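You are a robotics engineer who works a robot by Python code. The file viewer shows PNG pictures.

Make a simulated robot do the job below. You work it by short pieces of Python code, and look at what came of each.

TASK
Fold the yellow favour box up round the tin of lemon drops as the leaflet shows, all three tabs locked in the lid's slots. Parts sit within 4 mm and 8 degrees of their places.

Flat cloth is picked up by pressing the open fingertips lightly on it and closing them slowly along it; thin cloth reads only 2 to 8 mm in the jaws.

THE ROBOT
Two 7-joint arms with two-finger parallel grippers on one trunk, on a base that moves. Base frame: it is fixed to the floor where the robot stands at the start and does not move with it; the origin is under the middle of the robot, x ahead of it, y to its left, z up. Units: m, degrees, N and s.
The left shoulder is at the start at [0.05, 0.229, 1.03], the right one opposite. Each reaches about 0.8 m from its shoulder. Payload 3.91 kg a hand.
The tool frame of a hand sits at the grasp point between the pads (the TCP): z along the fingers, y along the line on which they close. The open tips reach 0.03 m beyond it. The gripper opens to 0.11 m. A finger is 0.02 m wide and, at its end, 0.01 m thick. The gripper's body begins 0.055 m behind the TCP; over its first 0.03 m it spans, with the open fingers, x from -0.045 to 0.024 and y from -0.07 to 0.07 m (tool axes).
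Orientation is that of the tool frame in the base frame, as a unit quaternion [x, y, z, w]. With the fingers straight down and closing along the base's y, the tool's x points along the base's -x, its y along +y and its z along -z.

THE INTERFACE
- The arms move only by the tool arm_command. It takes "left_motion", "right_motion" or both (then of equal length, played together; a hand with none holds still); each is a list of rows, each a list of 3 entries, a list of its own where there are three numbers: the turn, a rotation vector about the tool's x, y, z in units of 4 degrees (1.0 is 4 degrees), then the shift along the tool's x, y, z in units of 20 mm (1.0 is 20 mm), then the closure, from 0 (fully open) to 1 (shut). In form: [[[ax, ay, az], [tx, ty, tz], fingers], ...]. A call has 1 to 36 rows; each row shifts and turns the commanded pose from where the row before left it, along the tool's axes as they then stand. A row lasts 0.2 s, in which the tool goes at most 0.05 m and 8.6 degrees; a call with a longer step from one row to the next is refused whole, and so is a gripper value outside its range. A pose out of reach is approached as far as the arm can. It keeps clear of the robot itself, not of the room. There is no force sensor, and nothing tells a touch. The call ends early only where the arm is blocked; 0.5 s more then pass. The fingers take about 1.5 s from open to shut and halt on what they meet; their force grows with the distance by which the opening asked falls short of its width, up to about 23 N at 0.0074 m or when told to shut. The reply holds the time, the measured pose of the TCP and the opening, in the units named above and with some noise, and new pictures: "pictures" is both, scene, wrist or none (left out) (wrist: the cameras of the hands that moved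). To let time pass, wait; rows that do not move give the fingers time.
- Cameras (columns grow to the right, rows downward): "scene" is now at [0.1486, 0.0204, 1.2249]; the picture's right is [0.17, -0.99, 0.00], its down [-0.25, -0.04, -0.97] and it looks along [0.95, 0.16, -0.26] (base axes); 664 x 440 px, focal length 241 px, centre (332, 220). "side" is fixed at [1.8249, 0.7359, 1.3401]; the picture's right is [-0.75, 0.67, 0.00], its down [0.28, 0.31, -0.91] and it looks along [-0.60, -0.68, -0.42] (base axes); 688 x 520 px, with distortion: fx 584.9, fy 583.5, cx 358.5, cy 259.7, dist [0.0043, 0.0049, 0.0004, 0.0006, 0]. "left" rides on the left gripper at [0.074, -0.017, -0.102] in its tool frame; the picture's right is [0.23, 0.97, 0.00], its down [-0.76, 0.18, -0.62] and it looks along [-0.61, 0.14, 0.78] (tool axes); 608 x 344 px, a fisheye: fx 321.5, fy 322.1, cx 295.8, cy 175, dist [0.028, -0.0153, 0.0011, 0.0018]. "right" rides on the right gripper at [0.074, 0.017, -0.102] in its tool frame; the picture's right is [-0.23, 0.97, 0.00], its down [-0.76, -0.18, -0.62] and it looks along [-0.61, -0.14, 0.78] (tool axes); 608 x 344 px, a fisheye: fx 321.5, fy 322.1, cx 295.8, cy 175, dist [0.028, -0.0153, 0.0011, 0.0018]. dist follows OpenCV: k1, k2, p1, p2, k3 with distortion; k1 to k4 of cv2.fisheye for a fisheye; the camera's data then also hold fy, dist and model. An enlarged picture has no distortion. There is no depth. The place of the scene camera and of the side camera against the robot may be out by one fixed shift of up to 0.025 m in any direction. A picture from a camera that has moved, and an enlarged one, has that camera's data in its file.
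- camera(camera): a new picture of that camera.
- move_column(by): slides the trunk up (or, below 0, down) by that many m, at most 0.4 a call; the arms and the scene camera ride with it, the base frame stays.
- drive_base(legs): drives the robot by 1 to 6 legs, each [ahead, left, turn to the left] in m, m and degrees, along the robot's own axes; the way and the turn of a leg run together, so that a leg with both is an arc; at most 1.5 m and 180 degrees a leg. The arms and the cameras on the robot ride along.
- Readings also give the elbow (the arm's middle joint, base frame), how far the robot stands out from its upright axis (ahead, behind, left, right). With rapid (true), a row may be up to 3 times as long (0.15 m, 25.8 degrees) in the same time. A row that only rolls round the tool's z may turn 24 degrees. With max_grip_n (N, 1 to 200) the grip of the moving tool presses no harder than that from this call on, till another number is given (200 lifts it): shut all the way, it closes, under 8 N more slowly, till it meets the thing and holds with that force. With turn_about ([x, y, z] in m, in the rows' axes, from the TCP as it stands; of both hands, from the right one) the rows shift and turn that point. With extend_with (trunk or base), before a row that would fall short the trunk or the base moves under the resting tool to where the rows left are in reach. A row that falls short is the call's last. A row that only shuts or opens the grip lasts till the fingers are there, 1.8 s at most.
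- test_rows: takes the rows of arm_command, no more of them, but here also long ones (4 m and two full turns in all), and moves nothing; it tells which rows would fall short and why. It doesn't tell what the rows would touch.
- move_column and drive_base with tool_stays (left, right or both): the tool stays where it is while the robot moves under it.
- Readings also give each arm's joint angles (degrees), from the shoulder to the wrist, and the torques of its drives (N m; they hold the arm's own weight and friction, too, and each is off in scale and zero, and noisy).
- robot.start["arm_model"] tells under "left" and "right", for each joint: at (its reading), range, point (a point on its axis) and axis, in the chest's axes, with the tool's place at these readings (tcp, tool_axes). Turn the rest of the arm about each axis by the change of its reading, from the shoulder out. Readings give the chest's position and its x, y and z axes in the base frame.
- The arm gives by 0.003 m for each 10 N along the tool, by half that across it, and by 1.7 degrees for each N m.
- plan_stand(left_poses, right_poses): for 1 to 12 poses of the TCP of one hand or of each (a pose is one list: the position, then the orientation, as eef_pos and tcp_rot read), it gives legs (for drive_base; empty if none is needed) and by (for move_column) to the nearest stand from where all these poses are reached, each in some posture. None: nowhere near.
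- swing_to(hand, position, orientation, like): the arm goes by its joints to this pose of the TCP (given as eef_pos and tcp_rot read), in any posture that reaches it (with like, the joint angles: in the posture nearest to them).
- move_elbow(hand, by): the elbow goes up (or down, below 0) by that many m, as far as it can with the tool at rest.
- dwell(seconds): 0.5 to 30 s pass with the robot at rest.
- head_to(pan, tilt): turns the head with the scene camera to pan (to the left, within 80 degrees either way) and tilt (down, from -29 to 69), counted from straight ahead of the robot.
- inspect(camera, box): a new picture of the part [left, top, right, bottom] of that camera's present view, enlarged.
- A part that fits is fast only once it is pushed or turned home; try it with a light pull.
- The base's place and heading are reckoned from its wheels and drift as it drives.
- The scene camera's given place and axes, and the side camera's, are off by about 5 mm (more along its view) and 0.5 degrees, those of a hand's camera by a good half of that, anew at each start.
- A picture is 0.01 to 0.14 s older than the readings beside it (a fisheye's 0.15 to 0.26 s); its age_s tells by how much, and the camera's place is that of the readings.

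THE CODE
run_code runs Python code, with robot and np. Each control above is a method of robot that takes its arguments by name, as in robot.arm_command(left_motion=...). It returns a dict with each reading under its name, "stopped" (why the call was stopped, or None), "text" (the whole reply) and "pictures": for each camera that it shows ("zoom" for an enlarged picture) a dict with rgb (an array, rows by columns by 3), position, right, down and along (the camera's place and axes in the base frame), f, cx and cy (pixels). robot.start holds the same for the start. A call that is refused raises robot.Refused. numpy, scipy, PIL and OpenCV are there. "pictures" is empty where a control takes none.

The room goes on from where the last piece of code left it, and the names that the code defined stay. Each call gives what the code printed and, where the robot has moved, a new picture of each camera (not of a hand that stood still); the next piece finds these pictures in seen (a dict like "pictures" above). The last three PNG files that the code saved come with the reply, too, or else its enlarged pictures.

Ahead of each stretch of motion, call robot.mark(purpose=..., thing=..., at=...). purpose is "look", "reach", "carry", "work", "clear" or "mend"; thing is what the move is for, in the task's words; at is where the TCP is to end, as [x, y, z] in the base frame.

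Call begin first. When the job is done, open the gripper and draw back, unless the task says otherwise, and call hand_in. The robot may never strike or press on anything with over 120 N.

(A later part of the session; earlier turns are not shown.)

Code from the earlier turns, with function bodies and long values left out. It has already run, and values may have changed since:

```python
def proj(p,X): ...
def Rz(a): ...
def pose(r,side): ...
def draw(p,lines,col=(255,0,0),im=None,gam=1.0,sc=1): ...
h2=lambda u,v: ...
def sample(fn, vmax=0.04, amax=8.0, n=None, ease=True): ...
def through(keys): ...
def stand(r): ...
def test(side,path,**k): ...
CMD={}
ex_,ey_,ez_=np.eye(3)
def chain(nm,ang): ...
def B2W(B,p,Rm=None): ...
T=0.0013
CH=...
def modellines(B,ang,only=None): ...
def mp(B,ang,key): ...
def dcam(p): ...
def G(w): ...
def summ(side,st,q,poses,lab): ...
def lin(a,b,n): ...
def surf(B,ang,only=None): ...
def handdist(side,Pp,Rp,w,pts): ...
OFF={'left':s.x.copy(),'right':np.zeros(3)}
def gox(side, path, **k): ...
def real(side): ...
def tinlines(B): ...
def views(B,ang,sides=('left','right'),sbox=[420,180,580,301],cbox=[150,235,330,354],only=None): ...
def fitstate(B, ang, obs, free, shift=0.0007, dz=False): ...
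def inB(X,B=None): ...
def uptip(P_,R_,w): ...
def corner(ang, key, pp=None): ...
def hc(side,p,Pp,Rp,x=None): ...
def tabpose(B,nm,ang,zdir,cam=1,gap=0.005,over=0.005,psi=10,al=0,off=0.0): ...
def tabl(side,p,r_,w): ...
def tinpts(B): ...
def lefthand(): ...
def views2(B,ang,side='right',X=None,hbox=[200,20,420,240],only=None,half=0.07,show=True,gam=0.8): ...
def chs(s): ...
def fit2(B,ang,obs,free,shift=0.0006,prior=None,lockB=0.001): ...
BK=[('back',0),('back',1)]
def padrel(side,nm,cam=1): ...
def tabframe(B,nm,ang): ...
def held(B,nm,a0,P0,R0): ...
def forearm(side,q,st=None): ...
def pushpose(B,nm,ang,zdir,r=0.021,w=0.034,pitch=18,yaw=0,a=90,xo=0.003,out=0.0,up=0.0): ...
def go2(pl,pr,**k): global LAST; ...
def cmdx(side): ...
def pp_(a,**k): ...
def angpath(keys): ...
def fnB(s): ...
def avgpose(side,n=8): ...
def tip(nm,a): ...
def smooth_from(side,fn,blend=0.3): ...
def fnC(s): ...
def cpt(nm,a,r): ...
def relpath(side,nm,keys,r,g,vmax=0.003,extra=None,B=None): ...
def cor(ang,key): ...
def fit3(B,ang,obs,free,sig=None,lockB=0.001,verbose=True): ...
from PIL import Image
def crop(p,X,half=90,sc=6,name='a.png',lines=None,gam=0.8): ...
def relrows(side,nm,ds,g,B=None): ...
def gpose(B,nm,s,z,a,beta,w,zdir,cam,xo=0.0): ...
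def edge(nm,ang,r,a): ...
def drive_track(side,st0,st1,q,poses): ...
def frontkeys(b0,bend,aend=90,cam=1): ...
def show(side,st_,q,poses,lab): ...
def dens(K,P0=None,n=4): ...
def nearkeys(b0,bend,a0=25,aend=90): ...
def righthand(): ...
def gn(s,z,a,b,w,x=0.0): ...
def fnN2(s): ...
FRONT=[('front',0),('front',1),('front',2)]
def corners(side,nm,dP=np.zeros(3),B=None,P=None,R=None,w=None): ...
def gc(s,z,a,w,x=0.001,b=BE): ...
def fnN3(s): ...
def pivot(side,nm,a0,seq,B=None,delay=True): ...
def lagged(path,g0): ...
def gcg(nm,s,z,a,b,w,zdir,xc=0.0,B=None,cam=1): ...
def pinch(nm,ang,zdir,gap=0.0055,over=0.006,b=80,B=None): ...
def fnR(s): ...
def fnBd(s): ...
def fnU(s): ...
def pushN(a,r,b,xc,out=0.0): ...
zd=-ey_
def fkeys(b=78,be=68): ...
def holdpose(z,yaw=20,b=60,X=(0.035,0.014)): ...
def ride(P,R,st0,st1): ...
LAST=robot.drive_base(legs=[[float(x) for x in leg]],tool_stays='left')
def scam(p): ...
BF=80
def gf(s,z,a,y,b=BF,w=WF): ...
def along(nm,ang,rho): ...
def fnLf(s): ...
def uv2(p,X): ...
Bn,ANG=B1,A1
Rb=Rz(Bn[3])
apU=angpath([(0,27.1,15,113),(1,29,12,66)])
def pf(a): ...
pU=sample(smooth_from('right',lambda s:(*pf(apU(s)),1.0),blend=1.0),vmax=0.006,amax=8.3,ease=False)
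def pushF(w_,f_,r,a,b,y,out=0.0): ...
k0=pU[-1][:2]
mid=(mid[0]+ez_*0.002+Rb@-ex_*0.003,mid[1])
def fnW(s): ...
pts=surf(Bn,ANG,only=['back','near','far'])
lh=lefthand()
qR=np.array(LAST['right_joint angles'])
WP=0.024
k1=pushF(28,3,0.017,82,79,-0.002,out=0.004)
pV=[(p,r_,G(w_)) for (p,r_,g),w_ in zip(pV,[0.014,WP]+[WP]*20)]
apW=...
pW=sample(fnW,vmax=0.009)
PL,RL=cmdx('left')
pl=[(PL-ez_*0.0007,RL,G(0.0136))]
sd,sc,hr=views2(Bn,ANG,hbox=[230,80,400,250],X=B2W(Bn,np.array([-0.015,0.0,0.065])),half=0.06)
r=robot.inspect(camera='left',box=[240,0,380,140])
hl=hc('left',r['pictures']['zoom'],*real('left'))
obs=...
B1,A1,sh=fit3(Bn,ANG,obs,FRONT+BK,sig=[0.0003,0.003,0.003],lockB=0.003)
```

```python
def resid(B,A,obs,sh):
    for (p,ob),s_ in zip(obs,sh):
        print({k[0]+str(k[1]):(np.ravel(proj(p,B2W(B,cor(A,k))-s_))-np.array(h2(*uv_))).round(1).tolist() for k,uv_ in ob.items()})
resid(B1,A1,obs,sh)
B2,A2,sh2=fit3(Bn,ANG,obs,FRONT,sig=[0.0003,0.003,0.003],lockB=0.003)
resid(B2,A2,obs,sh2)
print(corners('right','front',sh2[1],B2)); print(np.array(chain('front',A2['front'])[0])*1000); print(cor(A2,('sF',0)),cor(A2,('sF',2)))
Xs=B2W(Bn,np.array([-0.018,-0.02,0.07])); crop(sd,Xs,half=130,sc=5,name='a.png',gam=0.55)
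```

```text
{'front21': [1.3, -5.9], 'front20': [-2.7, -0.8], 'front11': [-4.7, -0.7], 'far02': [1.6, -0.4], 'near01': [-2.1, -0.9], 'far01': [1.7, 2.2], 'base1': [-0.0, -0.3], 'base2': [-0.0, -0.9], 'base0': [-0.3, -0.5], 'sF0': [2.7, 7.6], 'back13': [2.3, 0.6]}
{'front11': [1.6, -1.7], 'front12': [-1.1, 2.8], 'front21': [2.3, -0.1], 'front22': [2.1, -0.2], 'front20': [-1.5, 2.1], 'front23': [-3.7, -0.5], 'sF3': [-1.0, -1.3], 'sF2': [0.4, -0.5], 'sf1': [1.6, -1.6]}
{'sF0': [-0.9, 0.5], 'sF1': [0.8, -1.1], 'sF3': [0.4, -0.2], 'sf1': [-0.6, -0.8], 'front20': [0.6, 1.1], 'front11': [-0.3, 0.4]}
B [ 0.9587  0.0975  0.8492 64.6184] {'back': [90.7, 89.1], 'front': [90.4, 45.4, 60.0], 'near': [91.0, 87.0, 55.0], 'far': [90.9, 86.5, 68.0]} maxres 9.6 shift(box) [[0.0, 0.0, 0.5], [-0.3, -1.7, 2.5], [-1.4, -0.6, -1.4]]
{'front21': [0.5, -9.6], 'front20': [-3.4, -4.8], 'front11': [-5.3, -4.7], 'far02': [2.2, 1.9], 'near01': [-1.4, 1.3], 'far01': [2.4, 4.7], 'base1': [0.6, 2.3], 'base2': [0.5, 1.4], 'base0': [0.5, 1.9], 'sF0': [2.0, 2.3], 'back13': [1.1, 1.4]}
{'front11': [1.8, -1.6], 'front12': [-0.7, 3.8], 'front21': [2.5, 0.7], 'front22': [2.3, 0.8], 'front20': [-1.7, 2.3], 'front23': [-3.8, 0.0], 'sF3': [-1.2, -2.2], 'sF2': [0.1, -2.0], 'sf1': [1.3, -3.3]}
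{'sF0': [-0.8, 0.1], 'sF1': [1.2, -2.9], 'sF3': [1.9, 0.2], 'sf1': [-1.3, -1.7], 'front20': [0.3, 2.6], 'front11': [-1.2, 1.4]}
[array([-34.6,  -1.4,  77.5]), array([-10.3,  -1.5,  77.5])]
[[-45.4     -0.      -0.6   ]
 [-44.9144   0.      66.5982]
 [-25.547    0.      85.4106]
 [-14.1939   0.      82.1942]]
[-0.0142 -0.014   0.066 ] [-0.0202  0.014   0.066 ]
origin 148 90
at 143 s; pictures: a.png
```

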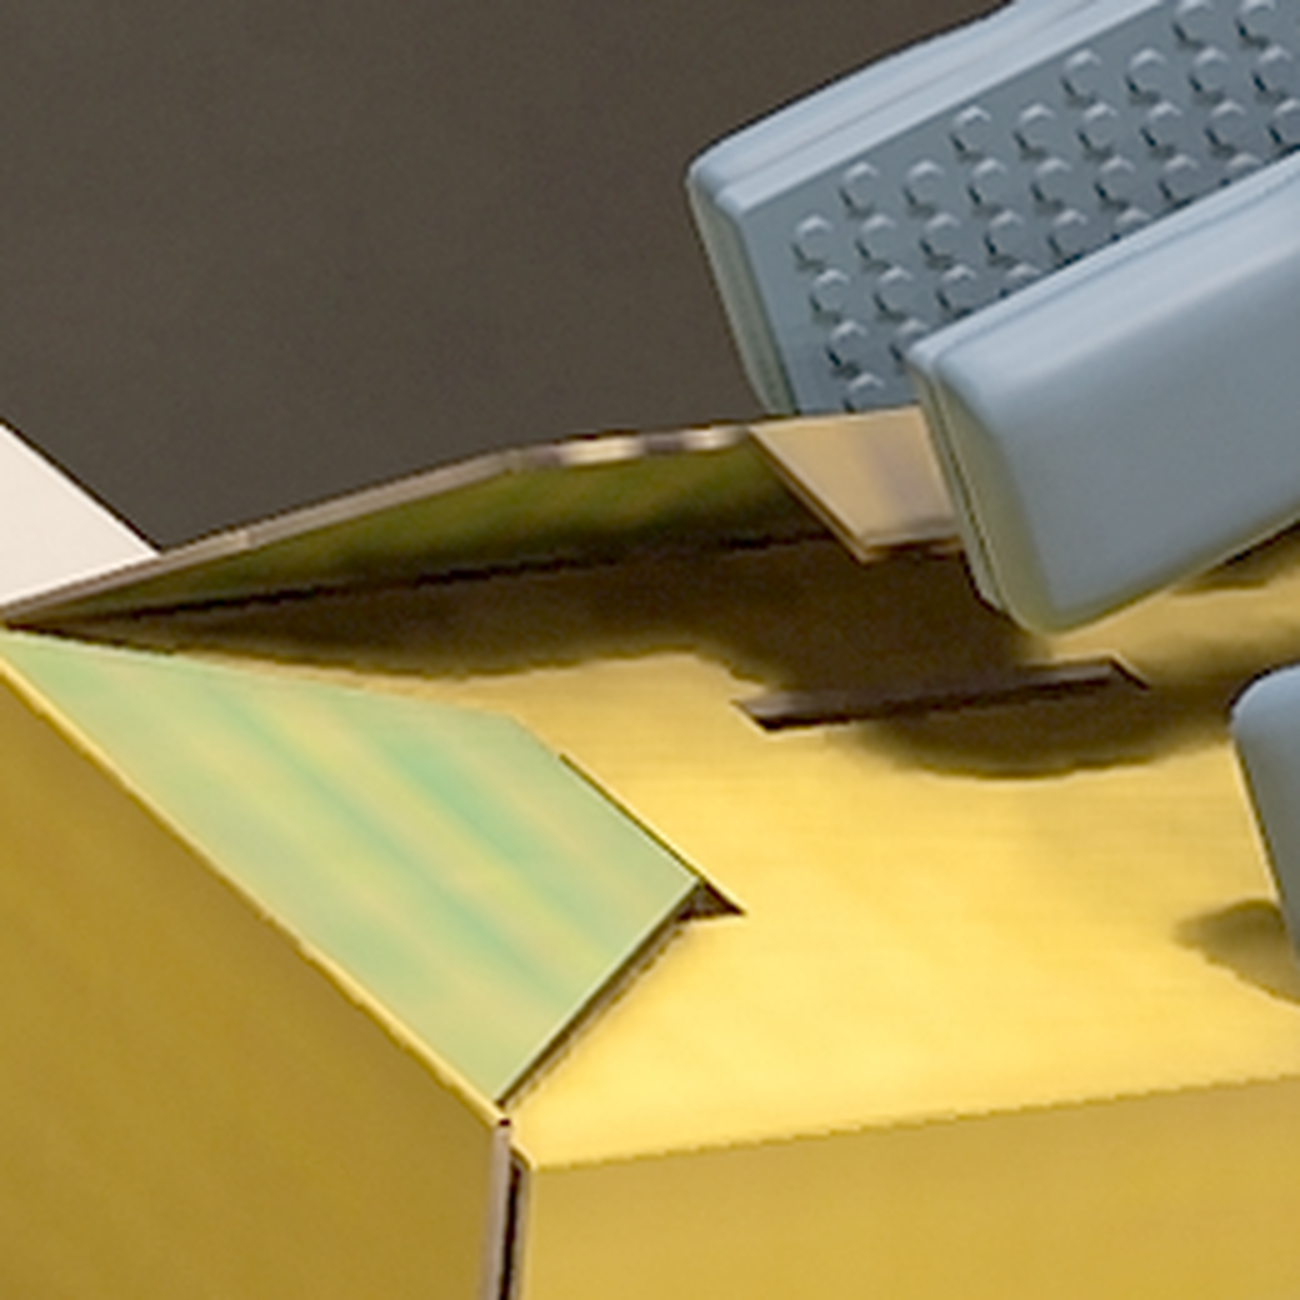

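```python
obs[0]=(sd,{('front2',1,'o'):(643,398),('front2',0,'o'):(597,351),('front1',1,'m'):(498,363),('far0',2,'m'):(274,430),('near0',1,'m'):(918,357),('far0',1,'m'):(497,628),('base',1):(468,1018),('base',2):(245,788),('base',0):(1139,924),('sF',0):(602,473),('sF',1):(589,462),('sF',2):(743,443),('sF',3):(757,455),('sf',0):(594,546),('far1',1,'o'):(575,532),('back1',3,'o'):(509,647)})
B1,A1,sh=fit3(Bn,ANG,obs,FRONT+BK,sig=[0.0003,0.003,0.003],lockB=0.003)
resid(B1,A1,obs,sh)
print(corners('right','front',sh[1],B1)); print(np.array(chain('front',A1['front'])[0])*1000); print(cor(A1,('sF',0)),cor(A1,('sF',2)))
B2,A2,sh2=fit3(Bn,ANG,obs[:1],FRONT+BK,sig=[0.0003],lockB=0.003)
print(np.array(chain('front',A2['front'])[0])*1000); print(cor(A2,('sF',0)),cor(A2,('sF',2)))
```

```text
B [ 0.9581  0.0968  0.8492 64.6982] {'back': [89.3, 91.4], 'front': [91.0, 47.3, 56.8], 'near': [91.0, 87.0, 55.0], 'far': [90.9, 86.5, 68.0]} maxres 7.8 shift(box) [[0.0, 0.0, -0.0], [0.3, -1.4, 1.8], [-0.4, -0.3, -2.0]]
{'front21': [-1.2, -7.8], 'front20': [-1.7, -4.1], 'front11': [-0.7, -3.1], 'far02': [1.7, -0.4], 'near01': [-2.3, -1.0], 'far01': [1.6, 2.2], 'base1': [0.4, -0.3], 'base2': [0.0, -0.8], 'base0': [-0.2, -0.7], 'sF0': [1.3, 3.8], 'sF1': [-0.2, 2.8], 'sF2': [-1.3, 3.2], 'sF3': [-0.1, 3.6], 'sf0': [1.8, 2.9], 'far11': [0.2, -0.3], 'back13': [0.5, -0.1]}
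{'front11': [1.5, -1.4], 'front12': [-0.3, 3.4], 'front21': [2.3, 0.3], 'front22': [2.2, 0.3], 'front20': [-1.5, 2.4], 'front23': [-3.4, -0.2], 'sF3': [-1.3, -1.9], 'sF2': [0.1, -1.5], 'sf1': [1.0, -2.6]}
{'sF0': [-0.8, 0.2], 'sF1': [1.0, -2.2], 'sF3': [1.5, -0.1], 'sf1': [-1.2, -1.3], 'front20': [0.4, 2.0], 'front11': [-0.9, 1.1]}
[array([-33.1,  -1.3,  76.8]), array([-8.8, -1.4, 76.7])]
[[-45.4     -0.      -0.6   ]
 [-44.2365   0.      66.5899]
 [-24.0671   0.      84.5397]
 [-12.6762   0.      81.4595]]
[-0.0126 -0.014   0.065 ] [-0.0186  0.014   0.065 ]
B [ 0.9585  0.0971  0.8492 64.4163] {'back': [89.6, 90.0], 'front': [91.4, 49.1, 62.5], 'near': [91.0, 87.0, 55.0], 'far': [90.9, 86.5, 68.0]} maxres 2.2 shift(box) [[-0.0, 0.0, -0.1]]
[[-45.4     -0.      -0.6   ]
 [-43.7119   0.      66.5788]
 [-22.8796   0.      83.7548]
 [-12.0183   0.      79.1426]]
[-0.013  -0.014   0.0662] [-0.019   0.014   0.0662]
at 143 s; pictures: none, as the robot has not moved
```

```python
Bn=(B1+B2)/2; ANG=A2; Rb=Rz(Bn[3])
seq=[(90,0.024,-1.5,-1.6),(90,0.024,-2.5,-3.3),(90,0.0205,-2.3,-3.3),(90,0.017,-1.9,-3.3),(90,0.0135,-1.5,-3.3)]
pT=lagged(pivot('right','front',90,seq),G(0.024))
print([handdist('right',p,r_,0.11*(1-g),lefthand()) for p,r_,g in pT[:2]])
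robot.mark(purpose='work',thing='front tab of the favour box',at=list(pT[-1][0]))
gox('right',pT)
ANG['front']=[89.5,68,80]
sd,sc,hr=views2(Bn,ANG,hbox=[240,90,400,250],X=B2W(Bn,np.array([-0.015,0.0,0.065])),half=0.06)
Xs=B2W(Bn,np.array([-0.018,-0.012,0.07])); crop(sd,Xs,half=100,sc=6,name='a.png',gam=0.55)
r=robot.inspect(camera='left',box=[240,0,380,140]); hl=hc('left',r['pictures']['zoom'],*real('left'))
Image.fromarray(draw(hl,[],gam=0.6,sc=2)).save('b.png')
```

```text
[{'body': 11.2, 'cam': 95.5, 'f+': 48.2, 'f-': 7.3}, {'body': 10.2, 'cam': 93.7, 'f+': 47.1, 'f-': 6.1}]
right rows 6 stopped None t 144.5 P [0.9296 0.0836 0.9431] err mm [1.3 1.6 0.3] deg [ 0.2  0.1 -0. ] w 0.0139 q [93.6, 29.5, -98.5, 100.8, 23.3, -78.1, -87.1]
origin 198 119
at 145 s; pictures: scene, right, side, c.png, a.png, b.png
```

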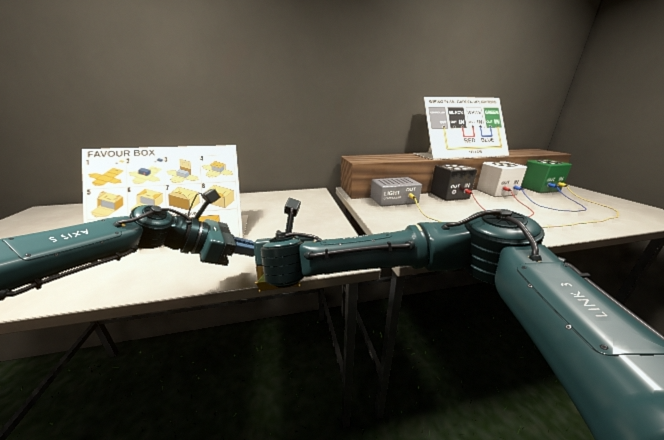

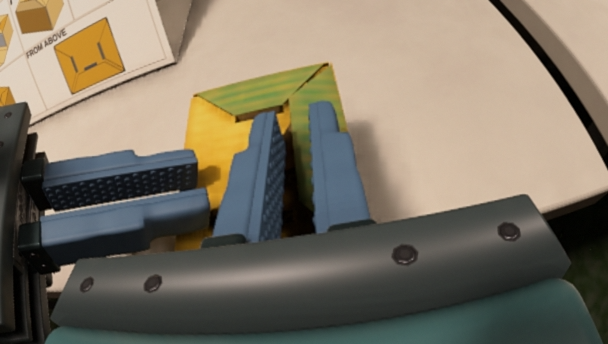

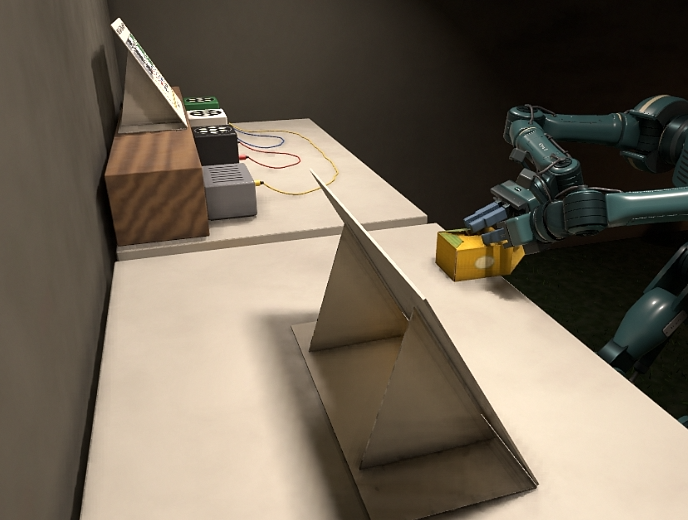

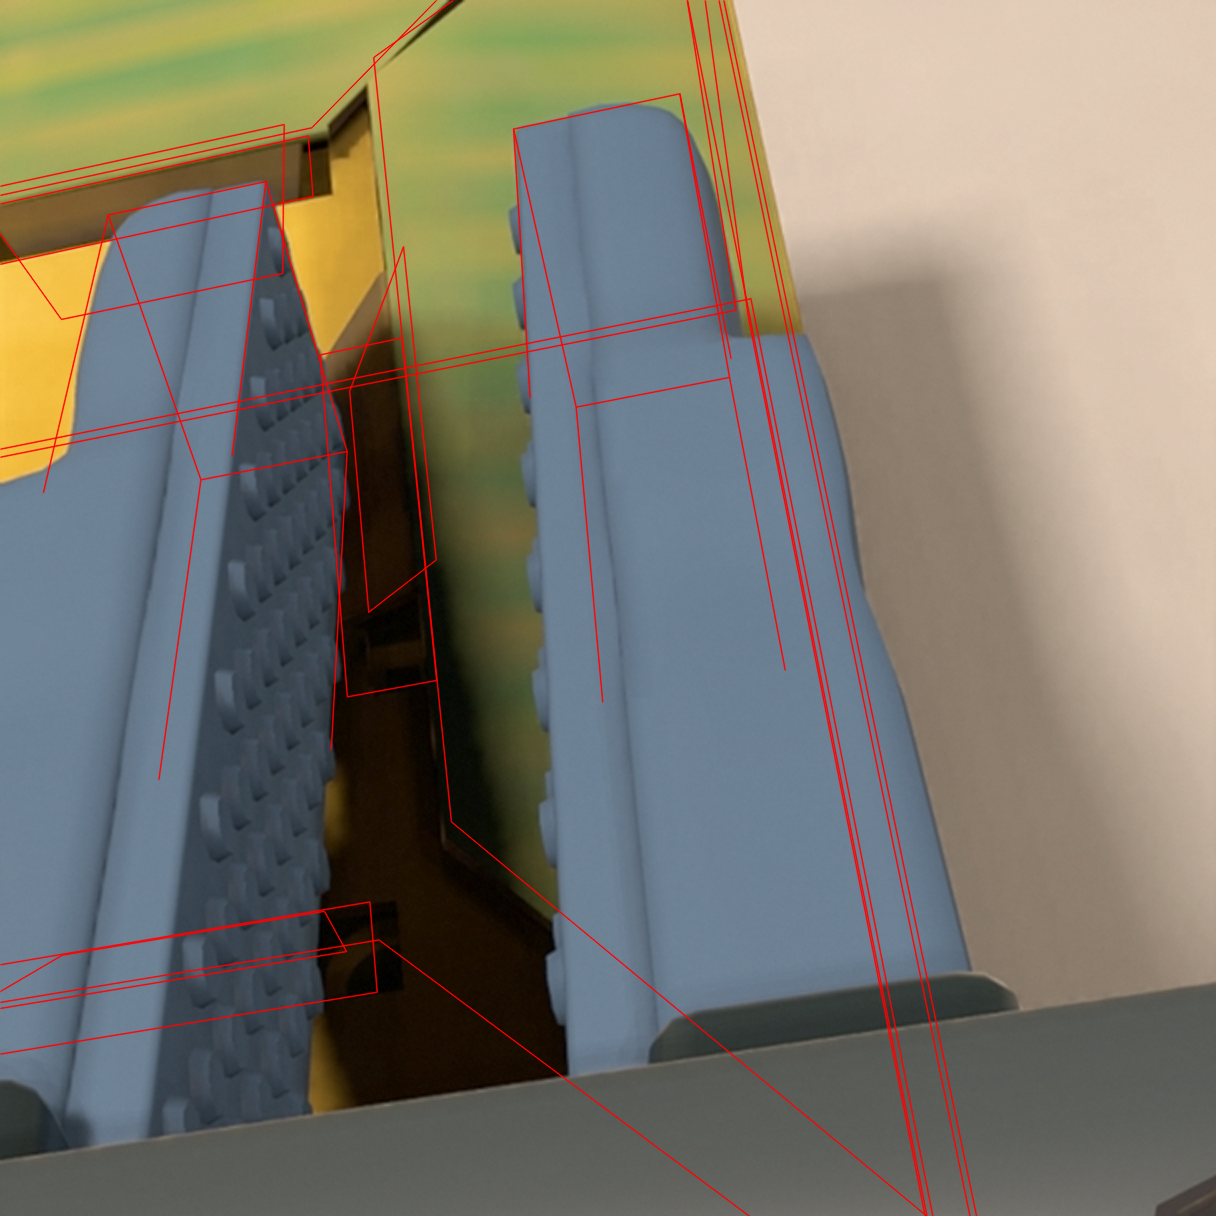

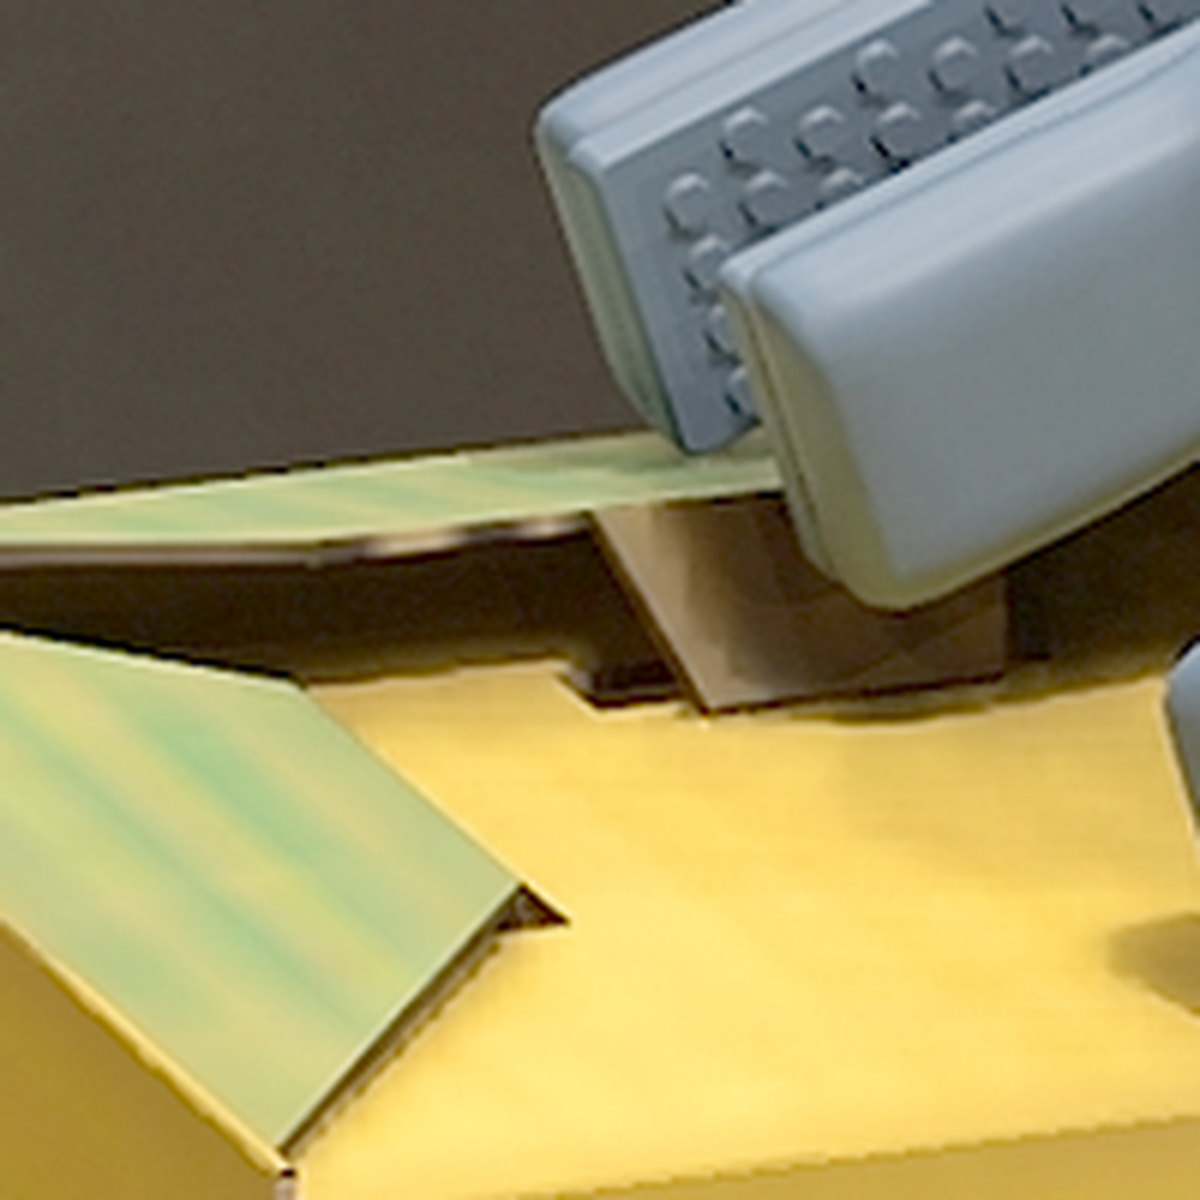

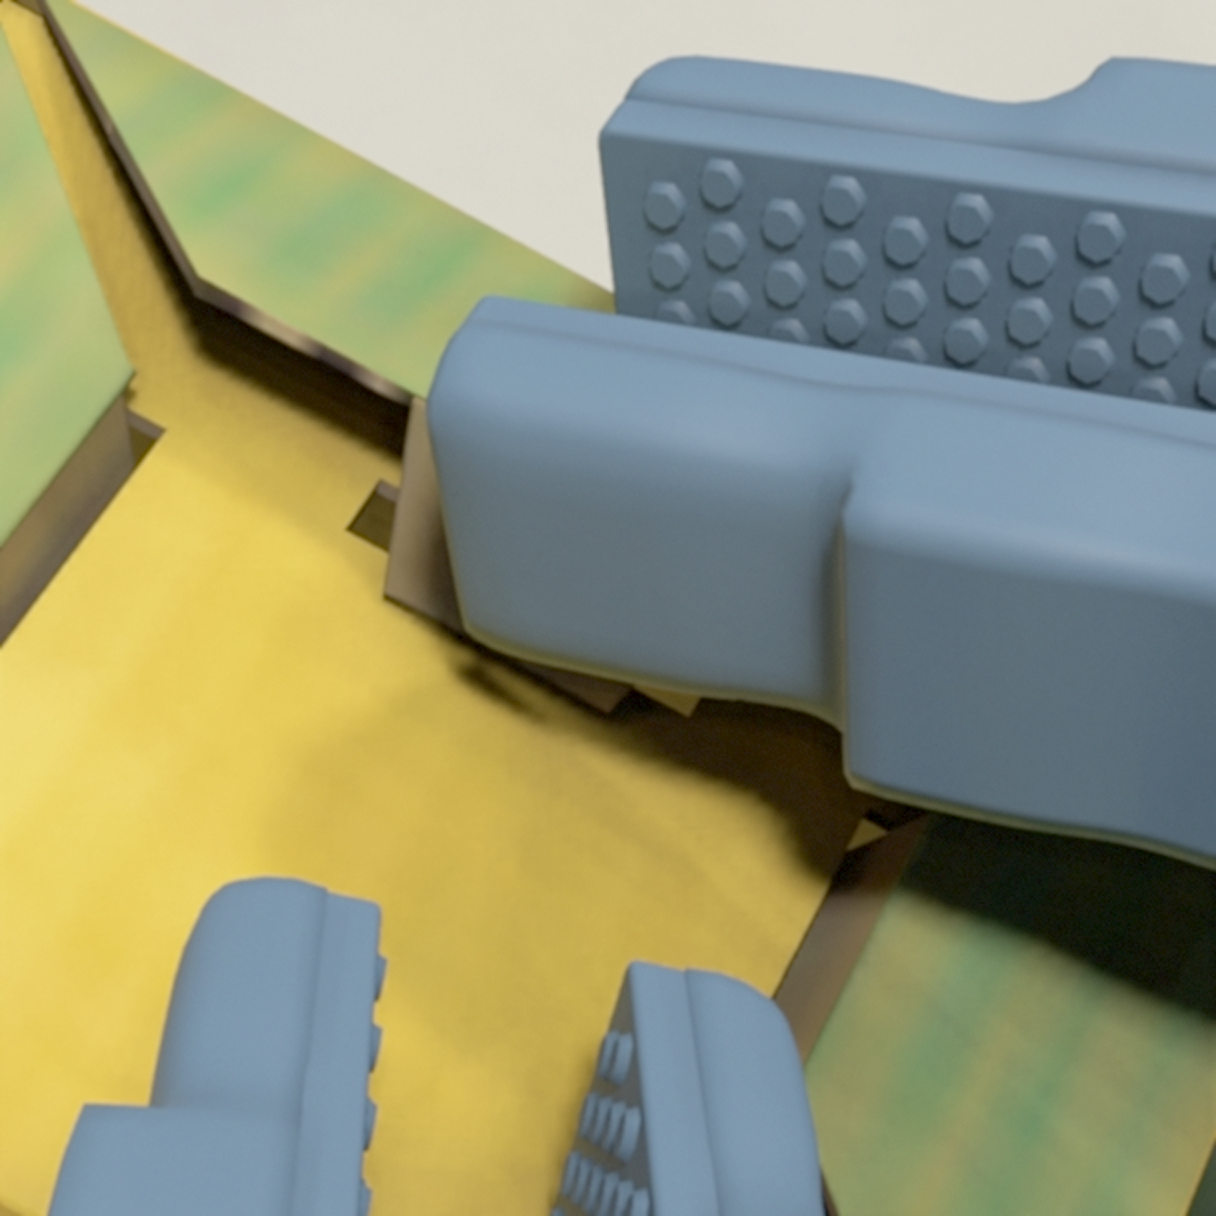

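```python
r=robot.inspect(camera='side',box=[420,195,560,301]); sdw=dcam(r['pictures']['zoom'])
Image.fromarray(draw(sdw,[],gam=0.7,sc=2)).save('a.png')
r=robot.camera(camera='left'); Image.fromarray(r['pictures']['left']['rgb']).resize((1216,688)).save('b.png'); print(r['pictures']['left'].get('age_s'))
r=robot.camera(camera='right'); Image.fromarray(r['pictures']['right']['rgb']).resize((1216,688)).save('c.png')
print(r['text'][:600])
```

```text
0.245
taken
at 145 s; pictures: a.png, b.png, c.png
```

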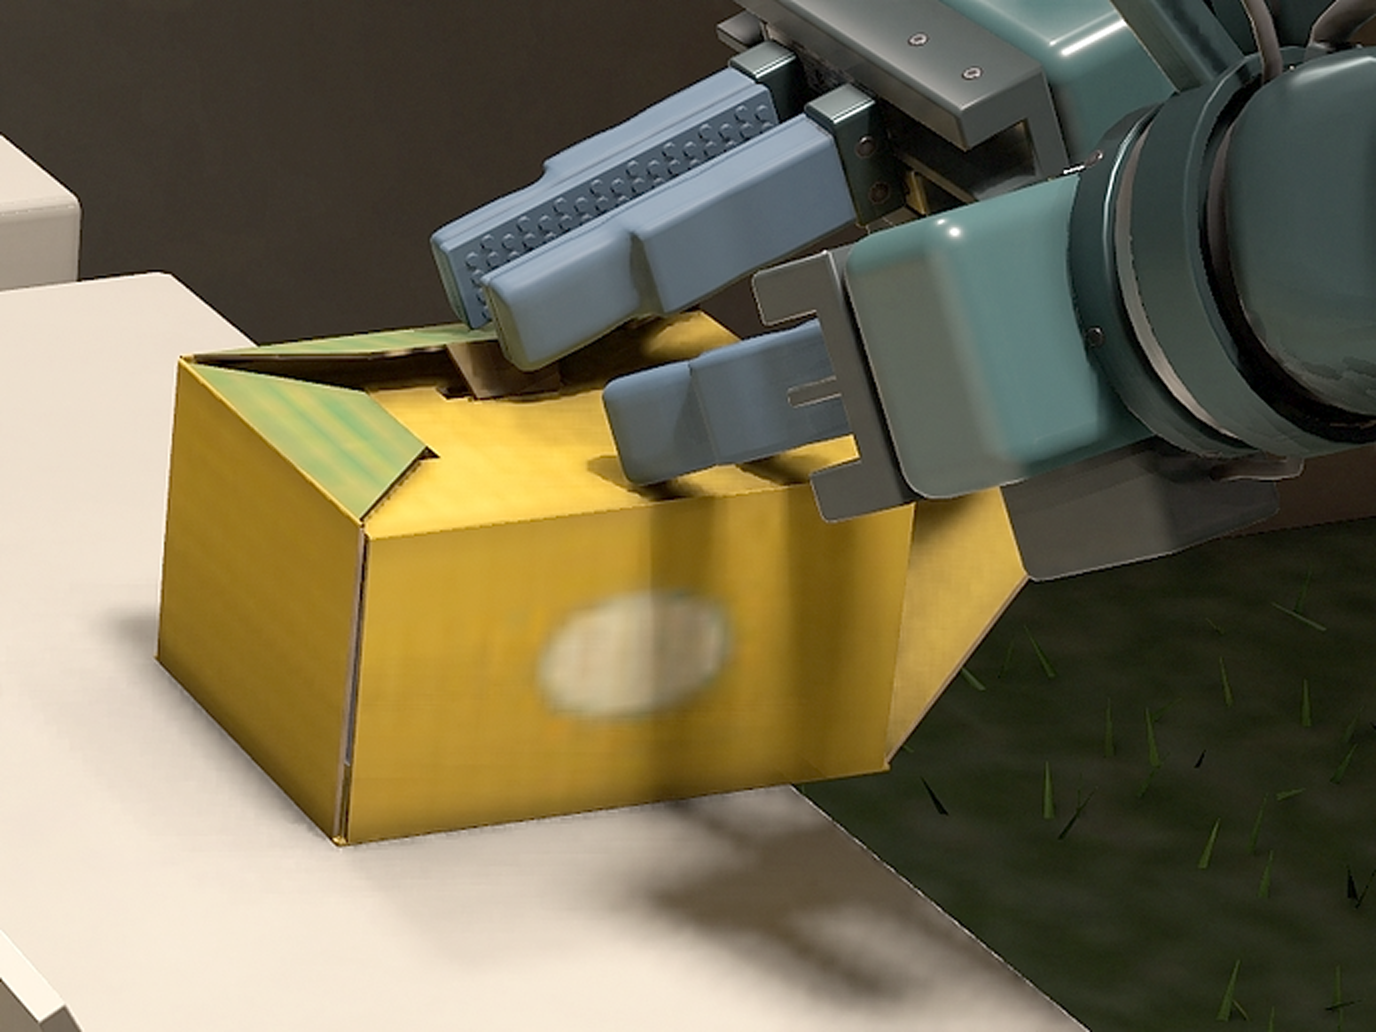

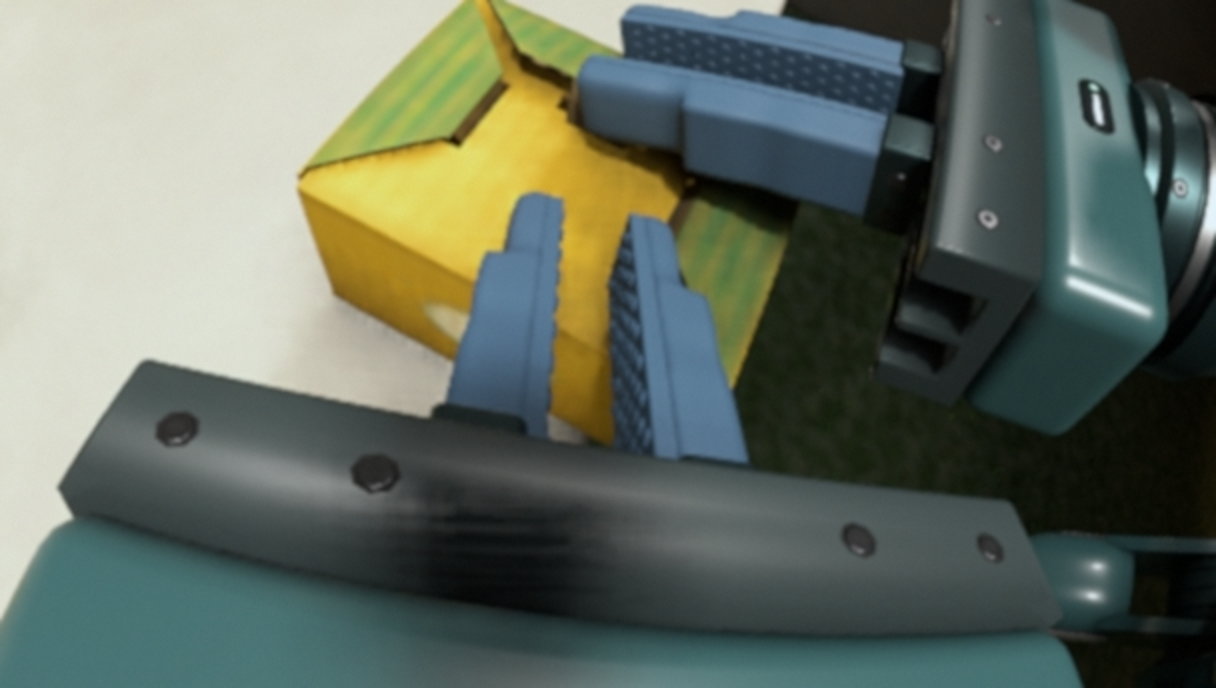

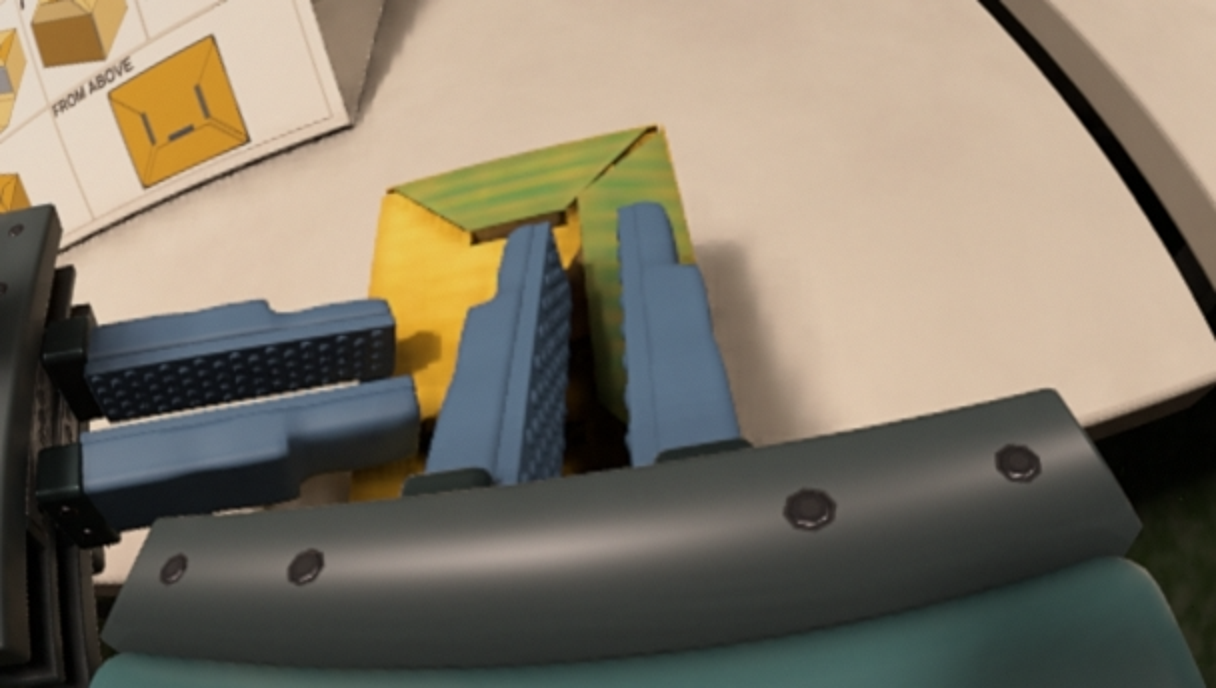

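```python
obs=[(sdw,{('base',1):(340,846),('base',2):(158,658),('base',0):(888,768),('far0',1,'m'):(362,523),('far0',2,'m'):(181,358),('back1',3,'o'):(369,538),('sf',0):(441,456),('sF',0):(447,398),('far1',1,'o'):(425,447)})]
B1,A1,sh=fit3(Bn,ANG,obs,BK,sig=[0.0003],lockB=0.003)
# near wall angle from its visible edge
for a_ in [44,48,52,56]:
    A2={k:list(v) for k,v in A1.items()}; A2['near']=[a_,45,57]
    p0_,p1_=[uv2(sdw,B2W(B1,cor(A2,('near0',i,'m')))) for i in (3,2)]
    print(a_,np.degrees(np.arctan2(-(p1_-p0_)[1],(p1_-p0_)[0])).round(1),p1_.round())
print('obs',np.degrees(np.arctan2(762-578,1027-890)))
PL,RL=real('left'); print([inB(PL+RL@np.array([-0.01,y_,0.03]),B1)[0] for y_ in (-0.0167,-0.0067,0.0067,0.0167)])
print(corners('right','front',B=B1))
A2['near']=[50,45,57]; print(handdist('right',*real('right'),0.0139,surf(B1,A2,only=['near'])))
```

```text
B [ 0.9581  0.0968  0.8492 64.4969] {'back': [90.6, 89.3], 'front': [89.5, 68.0, 80.0], 'near': [91.0, 87.0, 55.0], 'far': [90.9, 86.5, 68.0]} maxres 2.6 shift(box) [[0.0, -0.0, -0.1]]
44 44.7 [1126.  527.]
48 47.7 [1114.  514.]
52 50.8 [1100.  502.]
56 53.9 [1084.  491.]
obs 53.329912457884056
[array([39. , -0.5, 64.9]), array([35.7,  8.9, 64.9]), array([31.3, 21.6, 64.9]), array([28. , 31. , 64.9])]
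[array([-30.1,  -0.4,  71.9]), array([-16.2,  -0.4,  71.9])]
{'body': -7.2, 'cam': 102.7, 'f+': 31.5, 'f-': 23.5}
at 145 s; pictures: none, as the robot has not moved
```

```python
import inspect as _i
print(CH, T)
ANG['near']=[53,46,57]; ANG['front']=[90,72,59]
sd,sc,h=views2(Bn,ANG,side='right',hbox=[100,0,520,300],X=np.array(Bn[:3])+[0,0,0.05],half=0.13,show=False)
```

```text
{'back': (array([1., 0., 0.]), 0.0454, [0.0657, 0.089]), 'front': (array([-1., -0., -0.]), 0.0454, [0.0672, 0.027, 0.0118]), 'near': (array([0., 1., 0.]), 0.0607, [0.0679, 0.027, 0.0118]), 'far': (array([-0., -1., -0.]), 0.0607, [0.0679, 0.027, 0.0118])} 0.0013
at 145 s; pictures: a.png, b.png, c.png
```

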